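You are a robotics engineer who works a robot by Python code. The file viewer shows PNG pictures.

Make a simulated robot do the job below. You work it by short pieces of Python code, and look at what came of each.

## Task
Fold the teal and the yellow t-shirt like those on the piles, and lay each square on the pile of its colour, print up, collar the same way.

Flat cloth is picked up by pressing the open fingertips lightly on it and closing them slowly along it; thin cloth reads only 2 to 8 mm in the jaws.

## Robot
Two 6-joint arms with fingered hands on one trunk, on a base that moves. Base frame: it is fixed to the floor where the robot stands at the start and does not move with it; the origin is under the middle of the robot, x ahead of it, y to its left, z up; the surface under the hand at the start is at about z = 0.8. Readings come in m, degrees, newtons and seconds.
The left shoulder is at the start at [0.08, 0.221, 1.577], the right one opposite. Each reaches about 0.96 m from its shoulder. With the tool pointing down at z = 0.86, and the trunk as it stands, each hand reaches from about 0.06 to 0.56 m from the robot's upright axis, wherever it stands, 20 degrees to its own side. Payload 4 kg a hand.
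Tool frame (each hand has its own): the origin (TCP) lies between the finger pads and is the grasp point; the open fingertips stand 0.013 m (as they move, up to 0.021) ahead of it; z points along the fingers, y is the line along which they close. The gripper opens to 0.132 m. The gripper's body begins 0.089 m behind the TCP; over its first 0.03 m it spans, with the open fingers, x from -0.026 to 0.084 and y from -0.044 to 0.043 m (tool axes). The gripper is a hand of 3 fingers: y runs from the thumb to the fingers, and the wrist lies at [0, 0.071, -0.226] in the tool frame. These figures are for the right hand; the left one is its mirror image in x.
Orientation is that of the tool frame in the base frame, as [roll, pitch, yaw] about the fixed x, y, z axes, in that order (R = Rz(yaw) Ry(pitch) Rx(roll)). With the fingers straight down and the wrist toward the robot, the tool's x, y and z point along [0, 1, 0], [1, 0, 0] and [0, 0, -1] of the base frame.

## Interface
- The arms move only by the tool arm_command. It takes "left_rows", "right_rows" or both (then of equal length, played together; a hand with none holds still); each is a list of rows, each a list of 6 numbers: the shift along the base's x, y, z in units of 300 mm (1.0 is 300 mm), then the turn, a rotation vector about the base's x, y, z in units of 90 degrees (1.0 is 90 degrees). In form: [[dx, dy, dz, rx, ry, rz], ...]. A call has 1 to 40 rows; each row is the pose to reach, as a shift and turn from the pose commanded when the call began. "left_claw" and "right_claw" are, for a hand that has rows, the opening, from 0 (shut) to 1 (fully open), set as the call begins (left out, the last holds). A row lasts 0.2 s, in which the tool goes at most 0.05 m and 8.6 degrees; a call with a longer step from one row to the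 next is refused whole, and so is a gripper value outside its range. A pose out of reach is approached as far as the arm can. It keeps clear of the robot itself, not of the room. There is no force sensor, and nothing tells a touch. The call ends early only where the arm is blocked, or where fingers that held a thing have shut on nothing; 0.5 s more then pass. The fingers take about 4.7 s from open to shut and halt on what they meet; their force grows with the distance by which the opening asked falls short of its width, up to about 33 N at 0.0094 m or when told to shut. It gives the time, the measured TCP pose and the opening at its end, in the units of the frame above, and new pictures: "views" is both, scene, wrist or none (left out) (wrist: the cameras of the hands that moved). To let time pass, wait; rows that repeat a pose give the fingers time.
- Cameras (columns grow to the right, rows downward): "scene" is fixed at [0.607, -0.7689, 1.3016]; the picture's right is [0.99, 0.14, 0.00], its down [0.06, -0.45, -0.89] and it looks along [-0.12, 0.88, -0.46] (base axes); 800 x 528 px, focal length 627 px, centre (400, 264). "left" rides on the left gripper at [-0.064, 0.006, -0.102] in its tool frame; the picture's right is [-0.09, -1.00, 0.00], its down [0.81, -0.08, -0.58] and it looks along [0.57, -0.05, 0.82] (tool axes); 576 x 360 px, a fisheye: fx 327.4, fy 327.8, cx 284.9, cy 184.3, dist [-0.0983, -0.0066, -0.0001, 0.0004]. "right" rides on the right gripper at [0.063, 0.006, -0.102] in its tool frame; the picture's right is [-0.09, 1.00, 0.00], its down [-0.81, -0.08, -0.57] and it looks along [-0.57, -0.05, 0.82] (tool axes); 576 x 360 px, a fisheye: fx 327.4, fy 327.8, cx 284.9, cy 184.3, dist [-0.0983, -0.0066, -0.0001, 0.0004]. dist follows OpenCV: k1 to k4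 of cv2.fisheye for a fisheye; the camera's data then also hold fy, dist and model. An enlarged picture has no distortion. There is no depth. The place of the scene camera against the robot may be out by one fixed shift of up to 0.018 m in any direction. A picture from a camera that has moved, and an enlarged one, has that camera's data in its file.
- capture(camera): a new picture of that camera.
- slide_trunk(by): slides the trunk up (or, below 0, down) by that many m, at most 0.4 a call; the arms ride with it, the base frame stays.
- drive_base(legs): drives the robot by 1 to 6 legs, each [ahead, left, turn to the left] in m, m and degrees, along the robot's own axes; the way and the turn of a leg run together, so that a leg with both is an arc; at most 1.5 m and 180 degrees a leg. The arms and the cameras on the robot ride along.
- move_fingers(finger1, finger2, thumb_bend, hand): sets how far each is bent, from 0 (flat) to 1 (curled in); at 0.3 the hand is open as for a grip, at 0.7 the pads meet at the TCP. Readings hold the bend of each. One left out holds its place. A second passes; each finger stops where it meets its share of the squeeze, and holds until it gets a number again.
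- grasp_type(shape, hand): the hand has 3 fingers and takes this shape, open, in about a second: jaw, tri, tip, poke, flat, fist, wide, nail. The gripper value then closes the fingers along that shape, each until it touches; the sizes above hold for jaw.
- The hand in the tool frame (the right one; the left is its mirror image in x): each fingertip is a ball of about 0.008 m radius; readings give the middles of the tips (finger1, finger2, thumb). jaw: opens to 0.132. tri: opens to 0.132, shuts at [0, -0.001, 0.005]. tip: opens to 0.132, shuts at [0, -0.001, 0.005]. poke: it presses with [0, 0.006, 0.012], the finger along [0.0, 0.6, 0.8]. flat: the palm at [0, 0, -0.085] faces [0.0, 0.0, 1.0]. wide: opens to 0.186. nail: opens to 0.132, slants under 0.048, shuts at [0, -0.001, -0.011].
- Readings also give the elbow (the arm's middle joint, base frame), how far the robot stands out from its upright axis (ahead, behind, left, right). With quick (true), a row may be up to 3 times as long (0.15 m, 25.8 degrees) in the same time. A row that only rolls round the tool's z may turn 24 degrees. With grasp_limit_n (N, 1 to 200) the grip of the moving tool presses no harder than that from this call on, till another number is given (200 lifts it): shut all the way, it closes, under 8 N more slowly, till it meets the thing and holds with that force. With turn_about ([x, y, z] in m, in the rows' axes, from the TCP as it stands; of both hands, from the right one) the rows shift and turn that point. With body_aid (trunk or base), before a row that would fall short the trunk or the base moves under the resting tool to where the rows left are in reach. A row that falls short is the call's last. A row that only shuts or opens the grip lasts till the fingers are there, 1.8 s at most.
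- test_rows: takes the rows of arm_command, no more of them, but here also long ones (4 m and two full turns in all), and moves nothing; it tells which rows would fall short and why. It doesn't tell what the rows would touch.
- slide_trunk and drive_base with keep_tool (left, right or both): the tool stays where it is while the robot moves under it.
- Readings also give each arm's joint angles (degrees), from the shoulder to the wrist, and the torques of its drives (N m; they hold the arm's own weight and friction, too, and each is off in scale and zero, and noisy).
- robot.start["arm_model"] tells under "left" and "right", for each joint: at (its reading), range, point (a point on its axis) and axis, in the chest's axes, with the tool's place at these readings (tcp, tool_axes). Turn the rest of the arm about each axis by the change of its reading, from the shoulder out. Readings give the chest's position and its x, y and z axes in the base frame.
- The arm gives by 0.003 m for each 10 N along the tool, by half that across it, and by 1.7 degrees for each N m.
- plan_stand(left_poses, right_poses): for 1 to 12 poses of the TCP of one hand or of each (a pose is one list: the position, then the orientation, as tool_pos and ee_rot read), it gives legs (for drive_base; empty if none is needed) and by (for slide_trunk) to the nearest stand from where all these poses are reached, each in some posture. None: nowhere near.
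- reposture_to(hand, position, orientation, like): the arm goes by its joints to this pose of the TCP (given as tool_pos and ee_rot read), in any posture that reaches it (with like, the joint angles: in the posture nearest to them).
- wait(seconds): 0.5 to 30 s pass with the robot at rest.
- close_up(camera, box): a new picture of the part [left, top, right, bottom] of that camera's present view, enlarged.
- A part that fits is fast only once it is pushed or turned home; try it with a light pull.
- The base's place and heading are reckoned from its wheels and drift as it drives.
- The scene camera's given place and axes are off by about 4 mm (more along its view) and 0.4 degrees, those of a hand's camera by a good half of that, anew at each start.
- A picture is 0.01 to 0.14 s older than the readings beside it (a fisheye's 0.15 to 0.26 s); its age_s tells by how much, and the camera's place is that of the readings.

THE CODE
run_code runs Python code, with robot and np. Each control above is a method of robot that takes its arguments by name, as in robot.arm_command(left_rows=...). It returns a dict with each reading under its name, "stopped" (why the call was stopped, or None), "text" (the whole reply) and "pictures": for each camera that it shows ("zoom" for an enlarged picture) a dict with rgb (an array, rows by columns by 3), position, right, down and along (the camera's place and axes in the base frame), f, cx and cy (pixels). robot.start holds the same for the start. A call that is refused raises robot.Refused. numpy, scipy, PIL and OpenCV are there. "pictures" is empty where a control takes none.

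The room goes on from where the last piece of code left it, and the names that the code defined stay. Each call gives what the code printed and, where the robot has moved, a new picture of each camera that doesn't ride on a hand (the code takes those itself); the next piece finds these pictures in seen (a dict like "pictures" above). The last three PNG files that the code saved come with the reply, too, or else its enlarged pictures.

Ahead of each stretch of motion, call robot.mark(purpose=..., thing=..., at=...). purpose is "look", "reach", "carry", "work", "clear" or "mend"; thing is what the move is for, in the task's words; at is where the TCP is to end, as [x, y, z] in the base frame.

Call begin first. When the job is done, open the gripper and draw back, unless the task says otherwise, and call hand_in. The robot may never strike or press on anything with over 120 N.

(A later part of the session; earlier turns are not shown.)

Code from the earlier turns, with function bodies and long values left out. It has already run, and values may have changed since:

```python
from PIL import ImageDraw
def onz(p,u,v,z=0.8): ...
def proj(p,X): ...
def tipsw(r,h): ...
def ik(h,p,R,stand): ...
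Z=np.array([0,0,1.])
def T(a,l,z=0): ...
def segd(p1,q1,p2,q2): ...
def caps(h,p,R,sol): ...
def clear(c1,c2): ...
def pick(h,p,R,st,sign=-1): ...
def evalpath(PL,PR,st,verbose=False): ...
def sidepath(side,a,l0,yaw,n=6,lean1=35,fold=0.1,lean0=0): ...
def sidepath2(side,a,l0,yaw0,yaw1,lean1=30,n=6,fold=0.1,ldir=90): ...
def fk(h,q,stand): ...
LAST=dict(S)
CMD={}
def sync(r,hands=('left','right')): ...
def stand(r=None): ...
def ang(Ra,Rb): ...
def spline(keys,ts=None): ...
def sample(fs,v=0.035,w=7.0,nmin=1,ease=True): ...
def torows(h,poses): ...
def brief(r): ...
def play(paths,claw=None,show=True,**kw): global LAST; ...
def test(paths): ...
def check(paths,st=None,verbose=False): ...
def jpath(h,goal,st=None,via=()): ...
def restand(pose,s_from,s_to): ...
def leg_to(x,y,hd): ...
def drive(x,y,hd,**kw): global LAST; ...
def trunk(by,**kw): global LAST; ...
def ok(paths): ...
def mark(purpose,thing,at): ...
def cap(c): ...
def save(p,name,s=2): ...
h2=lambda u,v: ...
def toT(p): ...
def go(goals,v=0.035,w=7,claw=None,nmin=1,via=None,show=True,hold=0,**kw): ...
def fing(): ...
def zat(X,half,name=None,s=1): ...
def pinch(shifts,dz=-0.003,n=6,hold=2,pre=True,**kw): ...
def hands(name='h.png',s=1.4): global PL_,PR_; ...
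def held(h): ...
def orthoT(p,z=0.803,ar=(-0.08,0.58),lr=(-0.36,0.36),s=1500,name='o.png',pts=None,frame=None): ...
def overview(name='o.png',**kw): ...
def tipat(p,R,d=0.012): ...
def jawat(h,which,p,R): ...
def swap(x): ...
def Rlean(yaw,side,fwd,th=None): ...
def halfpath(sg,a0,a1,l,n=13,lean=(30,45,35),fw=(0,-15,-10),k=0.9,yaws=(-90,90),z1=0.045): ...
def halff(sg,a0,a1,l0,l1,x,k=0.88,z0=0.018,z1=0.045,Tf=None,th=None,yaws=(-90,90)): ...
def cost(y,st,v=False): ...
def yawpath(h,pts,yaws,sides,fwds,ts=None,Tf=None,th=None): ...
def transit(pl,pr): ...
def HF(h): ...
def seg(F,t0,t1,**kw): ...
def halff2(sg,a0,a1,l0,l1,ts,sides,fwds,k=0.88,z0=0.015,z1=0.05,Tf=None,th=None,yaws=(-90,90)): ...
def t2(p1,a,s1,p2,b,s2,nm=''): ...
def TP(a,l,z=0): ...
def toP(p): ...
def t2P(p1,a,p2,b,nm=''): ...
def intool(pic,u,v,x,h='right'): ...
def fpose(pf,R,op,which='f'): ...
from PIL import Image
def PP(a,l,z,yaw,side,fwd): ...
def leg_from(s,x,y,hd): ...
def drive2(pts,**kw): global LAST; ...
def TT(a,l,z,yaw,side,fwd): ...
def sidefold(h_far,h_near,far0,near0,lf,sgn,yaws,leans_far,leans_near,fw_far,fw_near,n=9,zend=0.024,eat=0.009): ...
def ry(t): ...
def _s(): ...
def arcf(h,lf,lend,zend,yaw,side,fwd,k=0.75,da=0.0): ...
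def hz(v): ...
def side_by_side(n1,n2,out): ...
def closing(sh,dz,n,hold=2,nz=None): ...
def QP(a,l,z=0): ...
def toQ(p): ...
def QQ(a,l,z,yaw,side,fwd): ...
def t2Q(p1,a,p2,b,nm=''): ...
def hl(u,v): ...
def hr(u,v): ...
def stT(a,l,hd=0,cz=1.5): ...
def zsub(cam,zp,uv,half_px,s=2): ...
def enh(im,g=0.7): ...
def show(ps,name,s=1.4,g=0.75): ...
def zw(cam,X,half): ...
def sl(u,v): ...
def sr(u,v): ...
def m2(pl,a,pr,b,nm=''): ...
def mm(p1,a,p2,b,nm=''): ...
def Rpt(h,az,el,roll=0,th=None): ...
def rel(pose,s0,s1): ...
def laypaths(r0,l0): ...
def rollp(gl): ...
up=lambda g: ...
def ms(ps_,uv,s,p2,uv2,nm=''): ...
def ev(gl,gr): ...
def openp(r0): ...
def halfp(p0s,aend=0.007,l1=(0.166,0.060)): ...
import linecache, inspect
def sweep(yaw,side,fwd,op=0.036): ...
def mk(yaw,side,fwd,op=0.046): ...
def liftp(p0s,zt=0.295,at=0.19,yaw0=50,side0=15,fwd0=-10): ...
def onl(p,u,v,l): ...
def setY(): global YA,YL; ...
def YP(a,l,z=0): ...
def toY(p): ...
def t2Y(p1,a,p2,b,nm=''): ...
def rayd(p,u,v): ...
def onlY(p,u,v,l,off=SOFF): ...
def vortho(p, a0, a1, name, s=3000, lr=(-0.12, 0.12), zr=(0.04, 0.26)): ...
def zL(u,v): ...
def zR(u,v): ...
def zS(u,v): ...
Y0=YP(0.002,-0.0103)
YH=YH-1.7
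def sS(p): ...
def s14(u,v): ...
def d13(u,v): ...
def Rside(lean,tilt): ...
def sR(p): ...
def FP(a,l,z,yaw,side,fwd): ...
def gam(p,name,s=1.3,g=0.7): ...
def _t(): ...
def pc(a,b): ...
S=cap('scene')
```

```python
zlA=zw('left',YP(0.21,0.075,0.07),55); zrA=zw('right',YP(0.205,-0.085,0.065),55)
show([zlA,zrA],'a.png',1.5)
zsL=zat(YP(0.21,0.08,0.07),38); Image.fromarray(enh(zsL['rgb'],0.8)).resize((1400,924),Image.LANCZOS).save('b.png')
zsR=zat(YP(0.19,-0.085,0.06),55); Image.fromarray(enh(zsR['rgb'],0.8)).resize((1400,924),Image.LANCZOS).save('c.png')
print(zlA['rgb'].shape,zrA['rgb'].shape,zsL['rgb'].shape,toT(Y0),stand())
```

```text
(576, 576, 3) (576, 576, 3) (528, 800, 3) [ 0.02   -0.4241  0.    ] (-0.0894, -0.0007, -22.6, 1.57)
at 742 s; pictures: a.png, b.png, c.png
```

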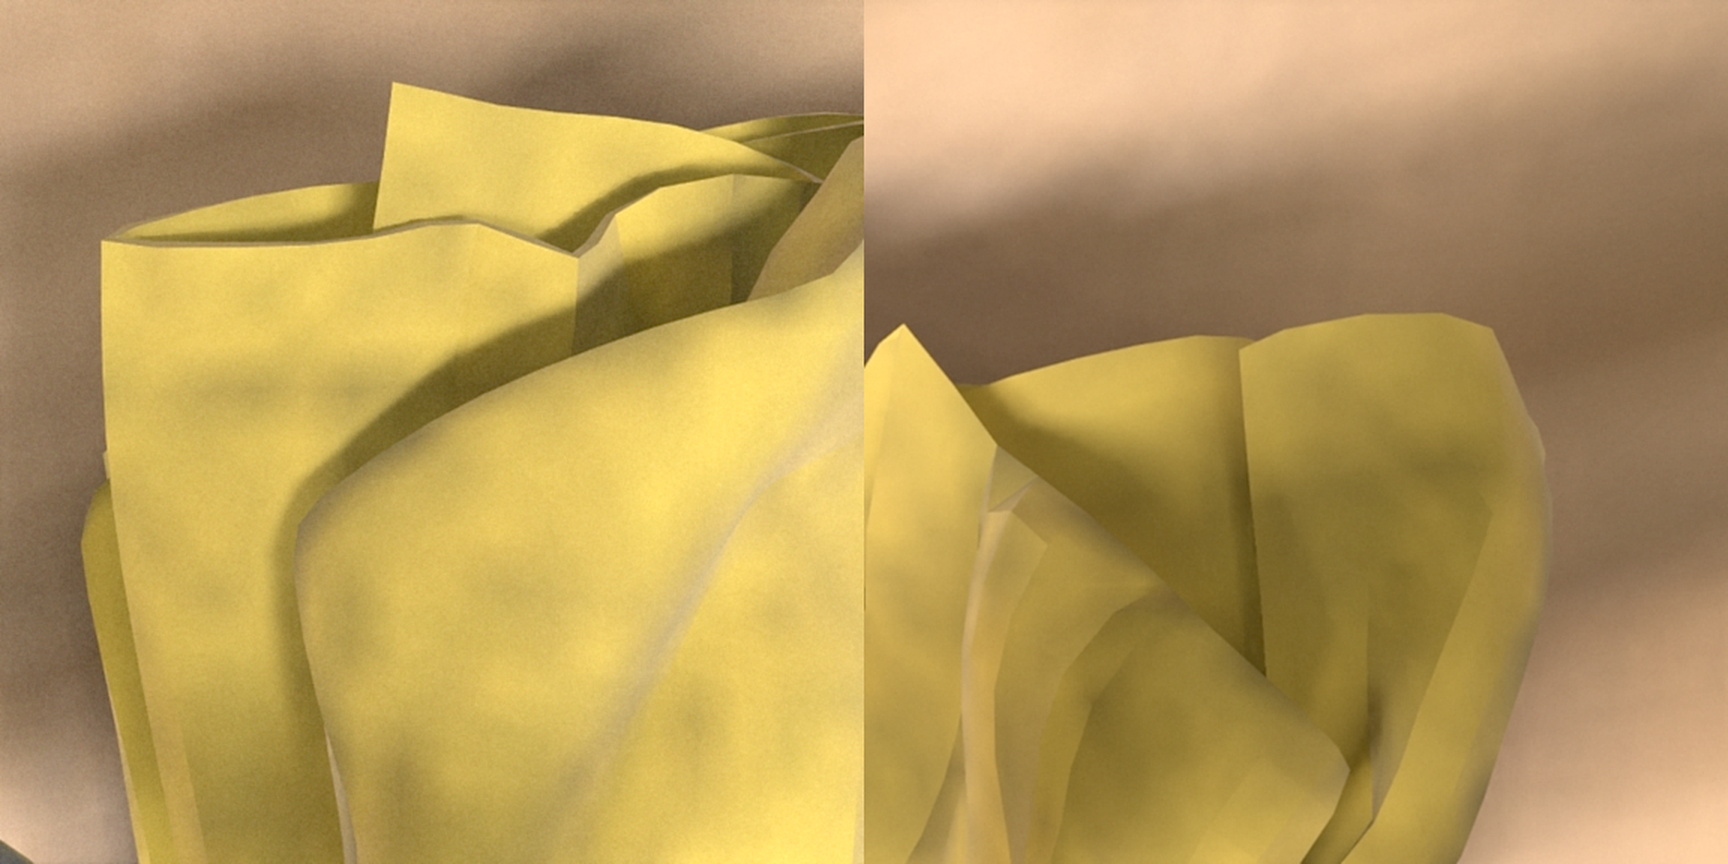

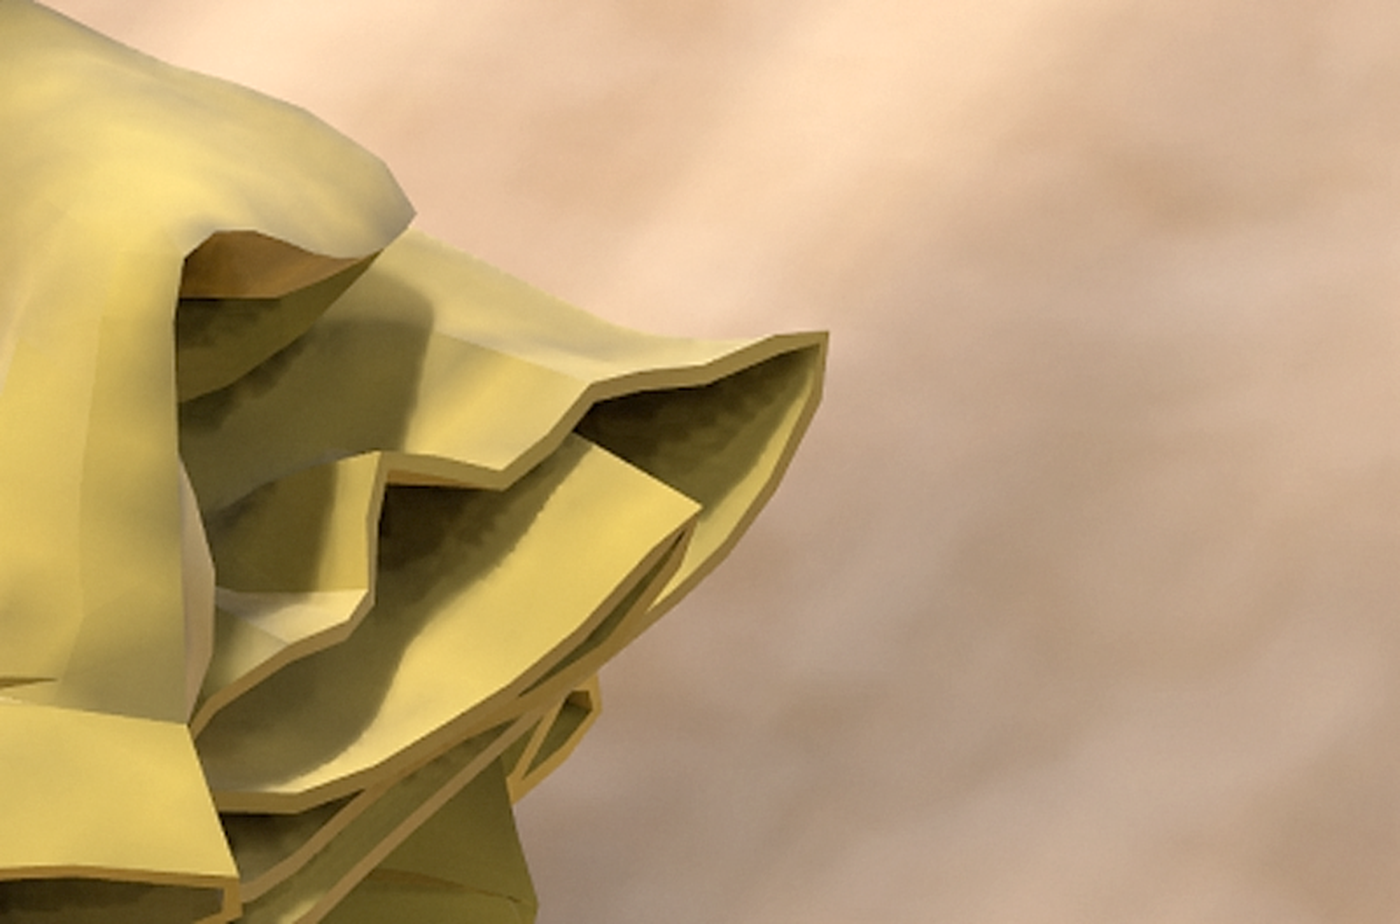

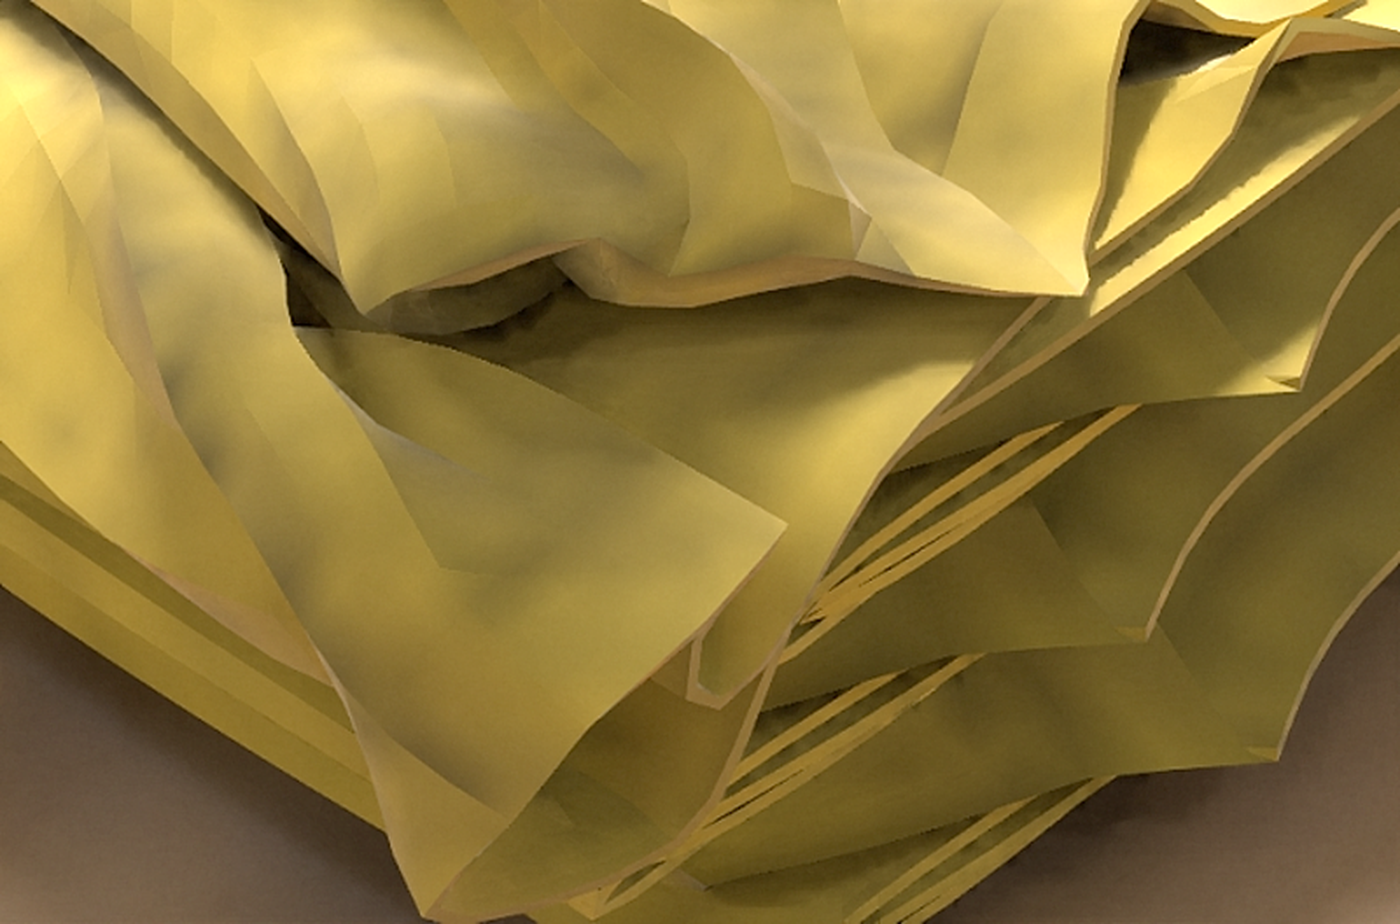

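```python
a15=lambda u,v:(u/1.5,v/1.5); b15=lambda u,v:(u/1.5-576,v/1.5); s175=lambda u,v:(u/1.75,v/1.75)
zs=sS(zsL)
t2Y(zs,s175(828,333),zlA,a15(102,241),'outer corner')
t2Y(zs,s175(700,508),zlA,a15(393,83),'inner corner')
t2Y(zs,s175(500,470),zlA,a15(578,258),'kink')
t2Y(zs,s175(590,385),zlA,a15(475,223),'bump')
t2Y(zs,s175(380,455),zlA,a15(617,214),'bump2')
t2Y(zs,s175(415,212),zlA,a15(300,520),'shoulder corner')
t2Y(zs,s175(510,805),zlA,a15(85,540),'pile corner?')
for uv in ((440,410),(575,352),(700,312),(830,270)): print('shoulder line',np.round(toY(onz(zlA,*a15(*uv),0.8+0.079)),3))
zs=sR(zsR)
t2Y(zs,s175(785,525),zrA,b15(1241,350),'R seam corner')
t2Y(zs,s175(430,915),zrA,b15(1541,440),'R sag corner')
t2Y(zs,s175(362,312),zrA,b15(1349,769),'R shoulder')
t2Y(zs,s175(1085,292),zrA,b15(904,324),'R neck tip')
t2Y(zs,s175(600,720),zrA,b15(1443,314),'R hem pt')
t2Y(zs,s175(440,570),zrA,b15(1368,620),'R flap pt')
for uv in ((1250,500),(1266,675)): print('seam edge',np.round(toY(onz(zrA,*b15(*uv),0.8+0.068)),3))
I1=orthoT(zlA,z=0.872,ar=(0.15,0.25),lr=(0.02,0.13),s=7000,name='o1.png',frame=(Y0,YA,YL))
I2=orthoT(zrA,z=0.866,ar=(0.15,0.25),lr=(-0.14,-0.03),s=7000,name='o2.png',frame=(Y0,YA,YL))
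Image.fromarray(enh(np.hstack([np.array(I1),np.array(I2)]),0.9)).save('oo.png')
```

```text
outer corner [0.2147 0.1032 0.0711] [0.0011 0.0011]
inner corner [0.2245 0.0774 0.0755] [0.0015 0.0015]
kink [0.2131 0.0654 0.0818] [0.0022 0.0022]
bump [0.2151 0.0747 0.0836] [0.0009 0.0009]
bump2 [0.2127 0.0606 0.085 ] [0.002 0.002]
shoulder corner [0.1912 0.0891 0.0804] [0.0013 0.0013]
pile corner? [0.1875 0.0994 0.0233] [0.0019 0.0019]
shoulder line [0.2   0.076 0.079]
shoulder line [0.204 0.063 0.079]
shoulder line [0.207 0.051 0.079]
shoulder line [0.209 0.038 0.079]
R seam corner [ 0.2157 -0.082   0.065 ] [0.0013 0.0013]
R sag corner [ 0.2059 -0.1136  0.0442] [0.0006 0.0006]
R shoulder [ 0.1822 -0.0932  0.0806] [0.0012 0.0012]
R neck tip [ 0.2187 -0.0514  0.0679] [0.0019 0.0019]
R hem pt [ 0.217  -0.1014  0.0607] [0.0005 0.0005]
R flap pt [ 0.1913 -0.0963  0.06  ] [0.0006 0.0006]
seam edge [ 0.203 -0.084  0.068]
seam edge [ 0.187 -0.087  0.068]
at 742 s; pictures: o1.png, o2.png, oo.png
```

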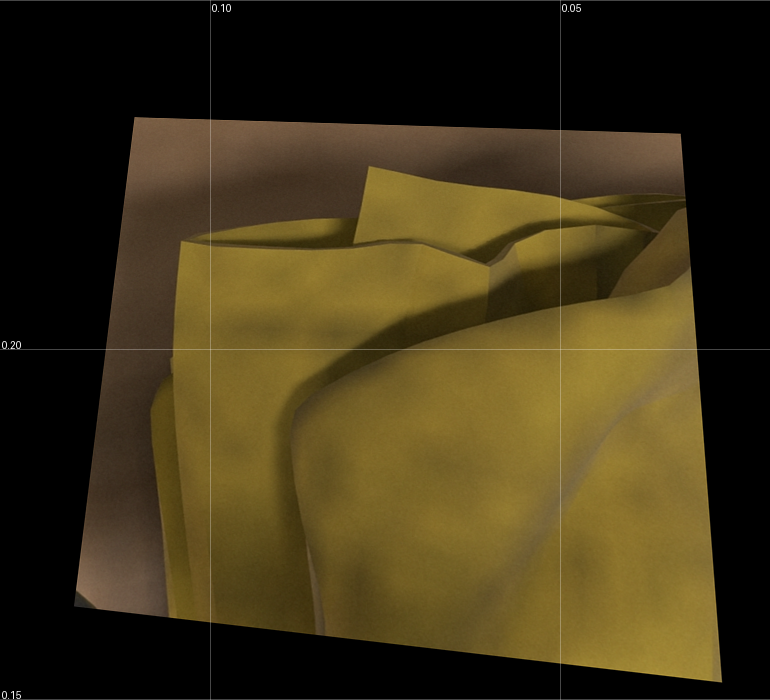

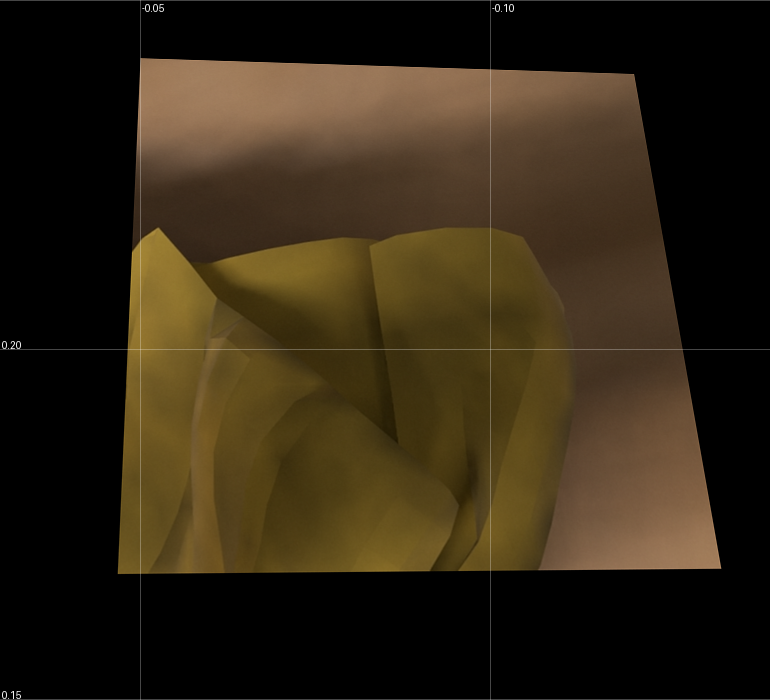

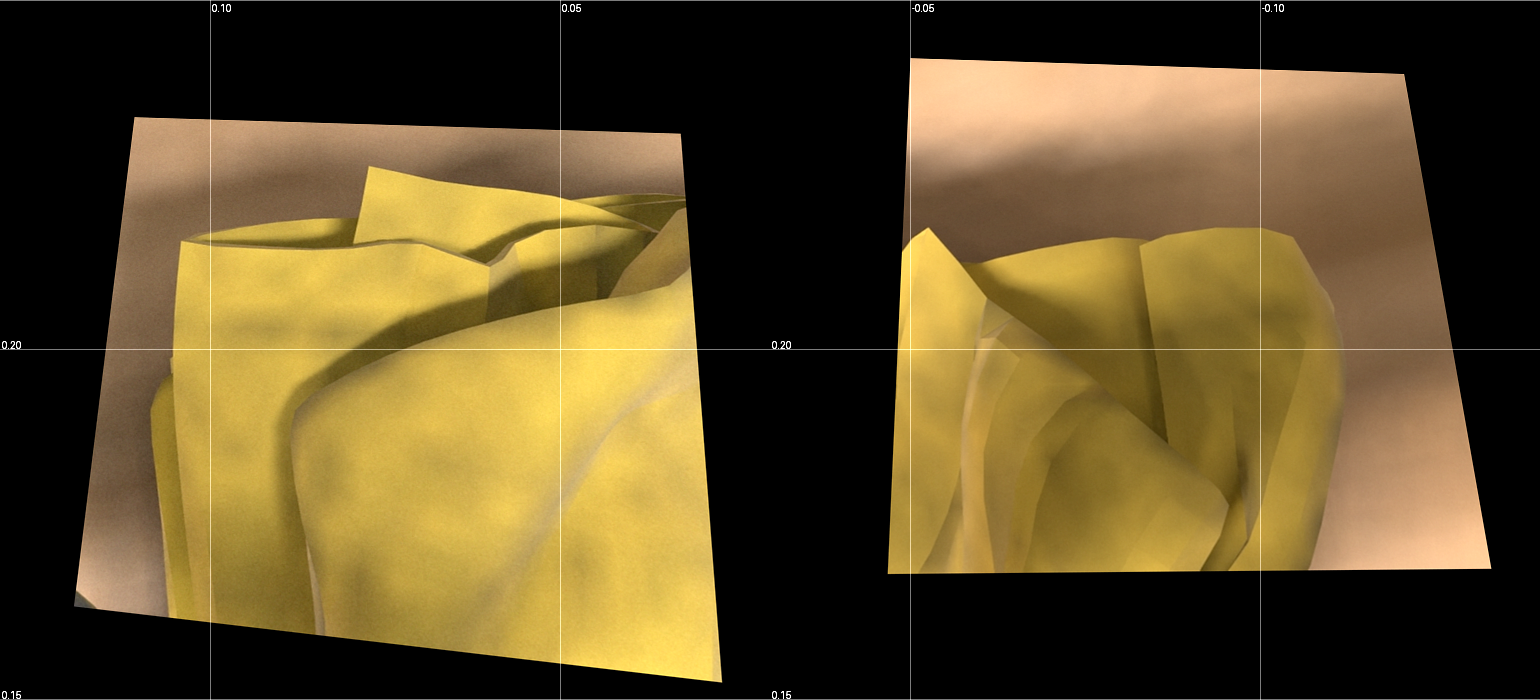

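```python
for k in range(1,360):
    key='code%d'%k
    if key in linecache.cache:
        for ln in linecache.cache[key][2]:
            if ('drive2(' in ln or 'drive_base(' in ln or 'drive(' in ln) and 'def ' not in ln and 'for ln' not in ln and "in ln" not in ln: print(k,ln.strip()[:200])
print('now T',toT(np.r_[stand()[:2],0.8]),'start T',toT([0,0,0.8]))
print({k:v for k,v in LAST.items() if 'ahead' in k or 'stands' in k or 'behind' in k})
for sl_,sr_ in ((25,45),(28,40)):
  for fw in (0,-4,-8):
    gl=fpose(YP(0.205,0.081,0.075),Rlean(90,sl_,fw,th=YH),0.026,'t'); gr=fpose(YP(0.199,-0.083,0.072),Rlean(-90,-sr_,fw,th=YH),0.04,'t')
    print(sl_,sr_,fw,evalpath([gl],[gr],stand()),[np.round(toY(gl[0]+gl[1]@[x,0.021,0.005]),3).tolist() for x in (-0.012,0.012)],[np.round(toY(gr[0]+gr[1]@[x,0.028,0.005]),3).tolist() for x in (-0.012,0.012)])
print([np.round(toY(CMD[h][0]),3) for h in CMD])
```

```text
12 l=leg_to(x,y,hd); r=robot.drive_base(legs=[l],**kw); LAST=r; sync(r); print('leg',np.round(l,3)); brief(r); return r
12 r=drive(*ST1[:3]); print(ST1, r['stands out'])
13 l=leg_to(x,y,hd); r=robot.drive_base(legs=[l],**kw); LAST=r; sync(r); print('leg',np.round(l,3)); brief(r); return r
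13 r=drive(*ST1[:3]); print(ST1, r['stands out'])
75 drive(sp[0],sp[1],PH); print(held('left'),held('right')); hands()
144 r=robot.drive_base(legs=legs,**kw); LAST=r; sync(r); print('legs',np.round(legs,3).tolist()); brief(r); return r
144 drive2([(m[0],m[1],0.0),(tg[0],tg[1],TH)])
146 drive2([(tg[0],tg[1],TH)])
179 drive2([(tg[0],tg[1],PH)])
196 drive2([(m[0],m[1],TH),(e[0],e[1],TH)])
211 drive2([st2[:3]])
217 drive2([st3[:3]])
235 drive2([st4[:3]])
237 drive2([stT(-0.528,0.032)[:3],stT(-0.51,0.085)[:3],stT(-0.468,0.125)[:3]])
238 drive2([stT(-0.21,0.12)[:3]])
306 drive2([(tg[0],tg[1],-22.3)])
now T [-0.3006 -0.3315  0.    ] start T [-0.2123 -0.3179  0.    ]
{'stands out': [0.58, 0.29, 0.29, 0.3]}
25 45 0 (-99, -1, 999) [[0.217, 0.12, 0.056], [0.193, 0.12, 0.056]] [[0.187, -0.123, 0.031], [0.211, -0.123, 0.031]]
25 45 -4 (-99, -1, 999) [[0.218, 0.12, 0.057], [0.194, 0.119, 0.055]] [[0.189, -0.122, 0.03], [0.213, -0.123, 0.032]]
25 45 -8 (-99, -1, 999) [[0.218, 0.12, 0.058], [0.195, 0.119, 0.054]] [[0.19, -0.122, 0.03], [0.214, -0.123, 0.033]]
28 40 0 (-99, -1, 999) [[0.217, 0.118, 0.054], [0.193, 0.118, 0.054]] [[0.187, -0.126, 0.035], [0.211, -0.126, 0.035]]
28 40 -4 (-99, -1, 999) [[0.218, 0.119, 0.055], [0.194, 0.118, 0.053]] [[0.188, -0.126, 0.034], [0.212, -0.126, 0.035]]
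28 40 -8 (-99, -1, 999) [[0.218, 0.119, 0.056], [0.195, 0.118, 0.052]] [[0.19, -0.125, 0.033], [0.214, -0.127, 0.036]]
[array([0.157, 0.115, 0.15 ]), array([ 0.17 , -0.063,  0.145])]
at 742 s; pictures: none, as the robot has not moved
```

```python
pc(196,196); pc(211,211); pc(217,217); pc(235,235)
st=stand()
def stY(D,l,cz,hd=None): 
    q=YP(-D,l); return (q[0],q[1],st[2] if hd is None else hd,cz)
print(np.round(toY(np.r_[st[:2],0.8]),3))
for cz in (1.57,1.53,1.49):
  for fw in (0,-5,-10,-15):
    row=[]
    for sl_,sr_ in ((25,45),(25,35)):
        gl=fpose(YP(0.205,0.081,0.075),Rlean(90,sl_,fw,th=YH),0.026,'t'); gr=fpose(YP(0.199,-0.083,0.072),Rlean(-90,-sr_,fw,th=YH),0.04,'t')
        s_=(*st[:3],cz)
        row.append((float(evalpath([gl],None,s_)[0]),float(evalpath(None,[gr],s_)[0])))
    print(cz,fw,row)
```

```text
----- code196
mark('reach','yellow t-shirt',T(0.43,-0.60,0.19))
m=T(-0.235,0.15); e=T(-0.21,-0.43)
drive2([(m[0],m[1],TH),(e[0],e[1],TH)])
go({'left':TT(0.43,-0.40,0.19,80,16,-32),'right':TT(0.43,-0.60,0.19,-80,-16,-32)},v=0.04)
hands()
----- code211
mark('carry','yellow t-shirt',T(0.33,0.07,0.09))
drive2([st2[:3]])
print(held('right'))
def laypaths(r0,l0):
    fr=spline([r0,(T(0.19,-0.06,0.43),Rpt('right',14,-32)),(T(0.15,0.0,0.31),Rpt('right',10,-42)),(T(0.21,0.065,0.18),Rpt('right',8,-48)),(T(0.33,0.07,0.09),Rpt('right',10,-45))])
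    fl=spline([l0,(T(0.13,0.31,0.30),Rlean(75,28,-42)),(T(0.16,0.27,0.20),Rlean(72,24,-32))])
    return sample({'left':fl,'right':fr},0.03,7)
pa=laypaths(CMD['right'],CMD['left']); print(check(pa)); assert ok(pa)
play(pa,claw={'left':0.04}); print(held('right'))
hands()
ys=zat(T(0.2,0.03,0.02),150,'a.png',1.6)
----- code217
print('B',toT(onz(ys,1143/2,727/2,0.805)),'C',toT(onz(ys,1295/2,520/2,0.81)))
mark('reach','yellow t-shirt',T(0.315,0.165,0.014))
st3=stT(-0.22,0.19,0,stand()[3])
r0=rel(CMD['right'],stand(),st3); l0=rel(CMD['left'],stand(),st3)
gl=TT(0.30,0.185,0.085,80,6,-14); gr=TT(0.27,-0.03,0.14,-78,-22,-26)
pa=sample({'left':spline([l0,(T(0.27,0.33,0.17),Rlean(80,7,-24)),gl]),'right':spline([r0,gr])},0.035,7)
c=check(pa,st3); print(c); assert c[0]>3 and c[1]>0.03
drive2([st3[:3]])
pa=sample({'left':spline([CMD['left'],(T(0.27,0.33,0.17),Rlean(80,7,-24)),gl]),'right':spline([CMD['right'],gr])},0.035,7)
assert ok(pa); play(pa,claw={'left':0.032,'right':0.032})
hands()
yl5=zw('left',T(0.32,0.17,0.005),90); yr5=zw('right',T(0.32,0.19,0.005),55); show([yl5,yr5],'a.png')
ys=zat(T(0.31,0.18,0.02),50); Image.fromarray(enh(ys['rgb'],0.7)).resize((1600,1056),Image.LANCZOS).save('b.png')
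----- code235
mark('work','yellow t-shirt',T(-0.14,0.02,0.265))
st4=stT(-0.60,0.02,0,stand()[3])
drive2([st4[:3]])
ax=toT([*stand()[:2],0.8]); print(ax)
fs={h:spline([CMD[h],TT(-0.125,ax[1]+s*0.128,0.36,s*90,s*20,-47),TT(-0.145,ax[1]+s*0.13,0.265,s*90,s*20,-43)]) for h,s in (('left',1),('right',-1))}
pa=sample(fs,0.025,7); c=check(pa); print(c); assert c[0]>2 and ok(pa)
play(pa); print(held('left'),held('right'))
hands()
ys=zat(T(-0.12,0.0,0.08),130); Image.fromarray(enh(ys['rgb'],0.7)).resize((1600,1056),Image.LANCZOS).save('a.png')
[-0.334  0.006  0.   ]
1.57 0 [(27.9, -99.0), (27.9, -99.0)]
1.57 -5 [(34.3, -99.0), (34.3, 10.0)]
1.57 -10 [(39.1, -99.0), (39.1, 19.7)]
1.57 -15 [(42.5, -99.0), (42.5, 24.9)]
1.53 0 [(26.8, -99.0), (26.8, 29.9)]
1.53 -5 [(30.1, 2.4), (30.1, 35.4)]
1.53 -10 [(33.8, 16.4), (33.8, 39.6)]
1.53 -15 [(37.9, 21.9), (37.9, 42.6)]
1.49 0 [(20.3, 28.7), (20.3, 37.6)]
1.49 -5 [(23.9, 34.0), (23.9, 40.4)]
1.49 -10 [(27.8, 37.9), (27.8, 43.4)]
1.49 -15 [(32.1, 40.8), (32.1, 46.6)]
at 742 s; pictures: none, as the robot has not moved
```

```python
RL=Rlean(90,25,-3,th=YH); RR=Rlean(-90,-44,-3,th=YH)
gl=fpose(YP(0.204,0.081,0.075),RL,0.026,'t'); gr=fpose(YP(0.199,-0.083,0.072),RR,0.04,'t')
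pl0=fpose(YP(0.204,0.081,0.075),RL,0.002,'t')[0]; pr0=fpose(YP(0.199,-0.083,0.072),RR,0.002,'t')[0]
def lifth(pl0,pr0,zt=0.42,at=0.14,fw=-55,sd=20):
    fl=yawpath('left',[pl0,pl0+Z*0.04+YL*0.003,YP(0.185,0.094,0.20),YP(0.155,0.095,0.32),YP(at,0.095,zt)],[90]*5,[25,25,25,22,sd],[-3,-10,-24,-42,fw],ts=[0,0.12,0.38,0.72,1],th=YH)
    fr=yawpath('right',[pr0,pr0+Z*0.04-YL*0.003,YP(0.185,-0.094,0.20),YP(0.155,-0.095,0.32),YP(at,-0.095,zt)],[-90]*5,[-44,-38,-28,-22,-sd],[-3,-10,-24,-42,fw],ts=[0,0.12,0.38,0.72,1],th=YH)
    return sample({'left':fl,'right':fr},0.03,7)
for cz in (1.50,1.52):
    s_=(*stand()[:3],cz); print(cz,evalpath([gl],[gr],s_))
    for zt,at,fw in ((0.42,0.14,-55),(0.42,0.17,-55),(0.40,0.14,-50),(0.45,0.18,-60),(0.37,0.13,-48)):
        print('  ',zt,at,fw,check(lifth(pl0,pr0,zt,at,fw),s_))
```

```text
1.5 (np.float64(23.8), np.float64(0.14), 0)
   0.42 0.14 -55 (np.float64(1.3), np.float64(0.118), np.float64(15.4))
   0.42 0.17 -55 (np.float64(5.5), np.float64(0.118), np.float64(15.4))
   0.4 0.14 -50 (np.float64(3.4), np.float64(0.118), np.float64(14.8))
   0.45 0.18 -60 (np.float64(4.1), np.float64(0.118), np.float64(14.7))
   0.37 0.13 -48 (np.float64(5.6), np.float64(0.118), np.float64(14.9))
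1.52 (np.float64(17.4), np.float64(0.14), 0)
   0.42 0.14 -55 (np.float64(3.6), np.float64(0.118), np.float64(17.2))
   0.42 0.17 -55 (np.float64(7.7), np.float64(0.118), np.float64(17.2))
   0.4 0.14 -50 (np.float64(5.7), np.float64(0.118), np.float64(16.6))
   0.45 0.18 -60 (np.float64(6.1), np.float64(0.118), np.float64(16.4))
   0.37 0.13 -48 (np.float64(8.0), np.float64(0.118), np.float64(16.7))
at 742 s; pictures: none, as the robot has not moved
```

```python
mark('mend','yellow t-shirt: hem corners, to take it off and refold it',gr[0])
trunk(-0.06,keep_tool='both')
hl_=(gl[0]-RL[:,2]*0.02+YA*0.002,RL); hr_=(gr[0]-RR[:,2]*0.022+Z*0.004,RR)
pa=sample({'left':spline([CMD['left'],hl_]),'right':spline([CMD['right'],(YP(0.19,-0.112,0.115),Rlean(-89,-28,-4,th=YH)),hr_])},0.02,6)
c=check(pa); print(len(pa['left']),c); assert c[0]>2 and c[1]>0.025 and ok(pa)
play(pa,claw={'left':0.026,'right':0.04})
print([np.round(toY(x),4).tolist() for h in ('left','right') for x in tipsw(LAST,h)])
zlA=zw('left',YP(0.205,0.09,0.07),115); zrA=zw('right',YP(0.2,-0.1,0.06),115)
def marks(p,pts,r=5):
    I=Image.fromarray(enh(p['rgb'],0.8)); d=ImageDraw.Draw(I)
    for X in pts:
        u,v=proj(p,np.array(X)); d.ellipse([u-r,v-r,u+r,v+r],outline=(255,0,0),width=2)
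    return np.array(I)
def balls(g,op): return [g[0]+g[1]@np.array(x) for x in ([-0.012,op/2+0.008,0.005],[0.012,op/2+0.008,0.005],[0,-op/2-0.009,0.004])]
def showm(ims,name,s=1.5):
    im=np.hstack(ims); Image.fromarray(im).resize((int(im.shape[1]*s),int(im.shape[0]*s)),Image.LANCZOS).save(name)
showm([marks(zlA,balls(gl,0.026)),marks(zrA,balls(gr,0.04))],'a.png')
zsR=zat(YP(0.19,-0.085,0.06),75); showm([marks(sR(zsR),balls(gr,0.04))],'b.png',1.75)
```

```text
t 743.8 stopped None base [-0.0894, -0.0007, -22.6] chest z 1.5127
  left [0.4036, -0.0965, 0.9502] [-167.4, 11.7, 149.8] w 0.0236 err mm [0.0, 0.0, 0.0] 0.0 q [0.6, 0.6, 0.0, 98.0, 53.7, -94.6, 82.5]
  right [0.3447, -0.265, 0.9457] [-174.6, -6.6, -19.9] w 0.0194 err mm [0.0, 0.0, 0.0] 0.0 q [-7.4, 3.4, 0.0, 96.7, 44.6, -89.0, 95.8]
8 (np.float64(15.4), np.float64(0.115), np.float64(12.2))
t 746.3 stopped None base [-0.0894, -0.0007, -22.6] chest z 1.5101
  left [0.4469, -0.1179, 0.8869] [-154.9, 3.0, 157.2] w 0.0274 err mm [0.2, 0.2, -0.5] 0.1 q [4.9, 12.8, 0.0, 68.2, 64.9, -89.6, 76.9]
  right [0.3478, -0.3293, 0.8739] [-135.9, -2.2, -24.3] w 0.0388 err mm [-0.3, -0.0, -0.6] 0.6 q [15.4, 19.7, 0.0, 44.7, 78.8, -99.5, 60.4]
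[[0.2172, 0.1281, 0.0738], [0.1941, 0.1283, 0.0729], [0.2047, 0.0898, 0.0935], [0.2109, -0.1387, 0.0512], [0.1874, -0.1381, 0.0494], [0.1982, -0.0987, 0.0913]]
at 746 s; pictures: scene, a.png, b.png
```

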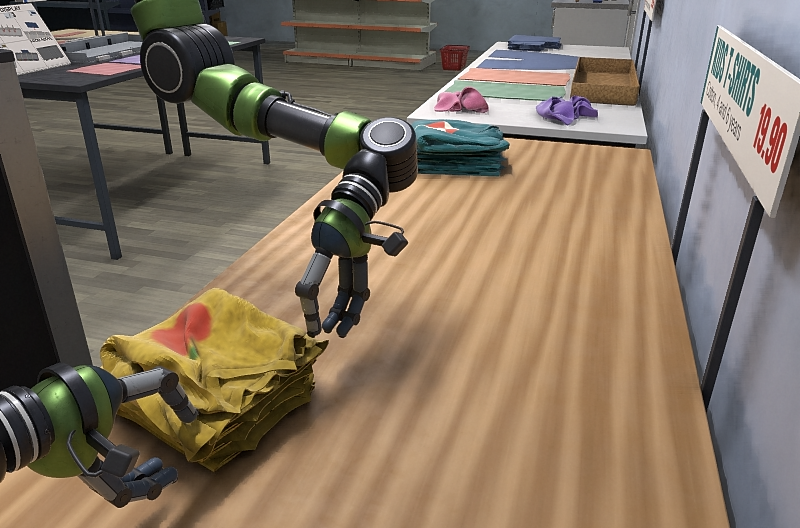

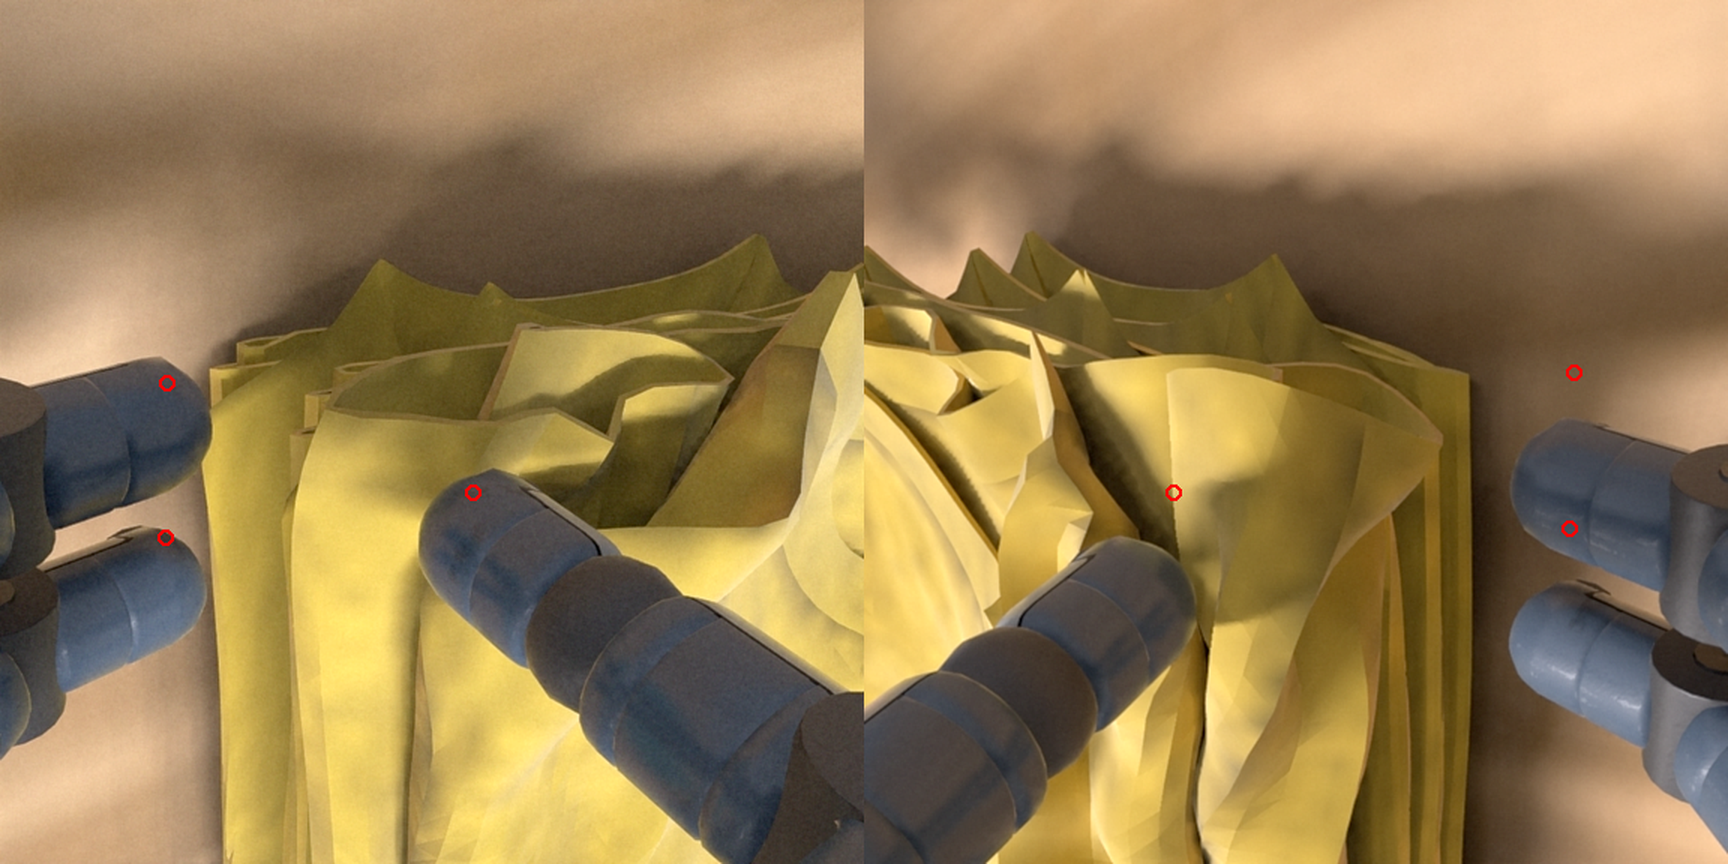

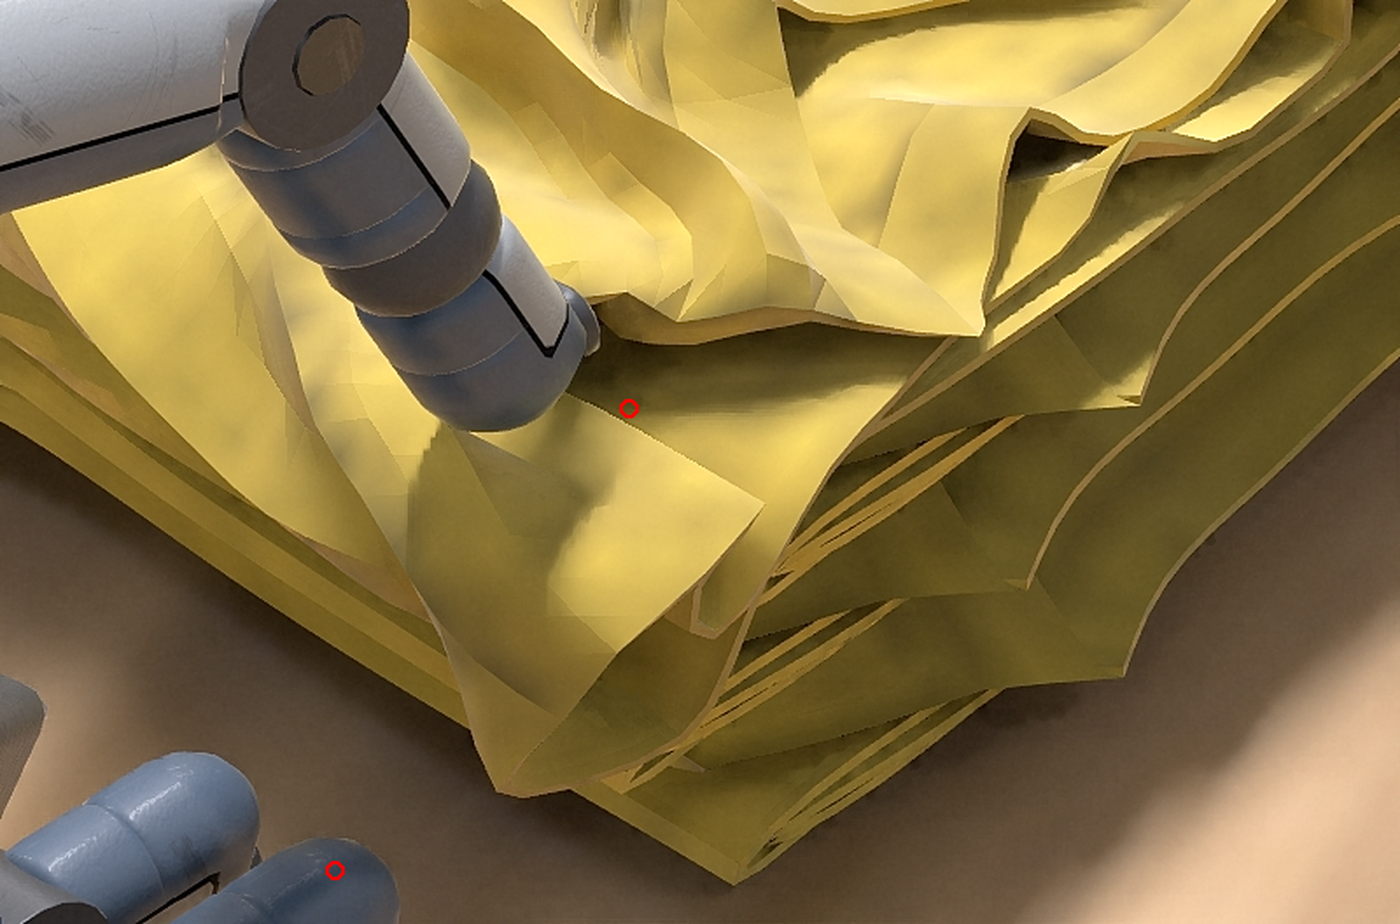

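```python
gl=fpose(YP(0.2035,0.081,0.075),RL,0.026,'t'); gr=fpose(YP(0.199,-0.084,0.0715),RR,0.04,'t')
go({'left':gl,'right':gr},v=0.009,show=False)
def closeT(ops,n=None,hold=2,dz=0.0,fin=0.004):
    """close with the thumb staying where it is"""
    n=n or int(np.ceil(max(ops.values())/0.0056))+1
    pa={}
    for h,op in ops.items():
        p,R=CMD[h]
        pa[h]=[(p-R[:,1]*(op-max(fin,op-0.0056*i))/2+Z*dz*min(i/3,1),R) for i in range(1,n+hold+1)]
    return play(pa,claw={h:0 for h in ops})
closeT({'left':0.026,'right':0.04},hold=1)
print(held('left'),held('right'),[np.round(toY(x),4).tolist() for h in ('left','right') for x in tipsw(LAST,h)])
zlA=zw('left',CMD['left'][0],115); zrA=zw('right',CMD['right'][0],115); show([zlA,zrA],'a.png',1.5)
zsR=zat(YP(0.19,-0.0,0.06),130); showm([marks(sR(zsR),[])],'b.png',1.75)
```

```text
t 749.9 stopped None base [-0.0894, -0.0007, -22.6] chest z 1.5101
  left [0.4384, -0.1341, 0.8752] [-154.8, 3.1, 157.2] w 0.003 err mm [0.4, 0.3, 1.2] 0.3 q [2.6, 13.0, 0.0, 65.9, 65.4, -86.7, 75.8]
  right [0.3589, -0.3046, 0.8655] [-136.0, -2.2, -24.3] w 0.0 err mm [-0.6, -0.0, -1.2] 0.6 q [12.1, 19.7, 0.0, 43.1, 80.1, -96.2, 59.3]
0.0222 0.009 [[0.2169, 0.0942, 0.0685], [0.1923, 0.1102, 0.0595], [0.2038, 0.083, 0.0754], [0.2111, -0.0944, 0.0585], [0.1867, -0.0937, 0.0569], [0.1982, -0.0888, 0.0653]]
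at 750 s; pictures: scene, a.png, b.png
```

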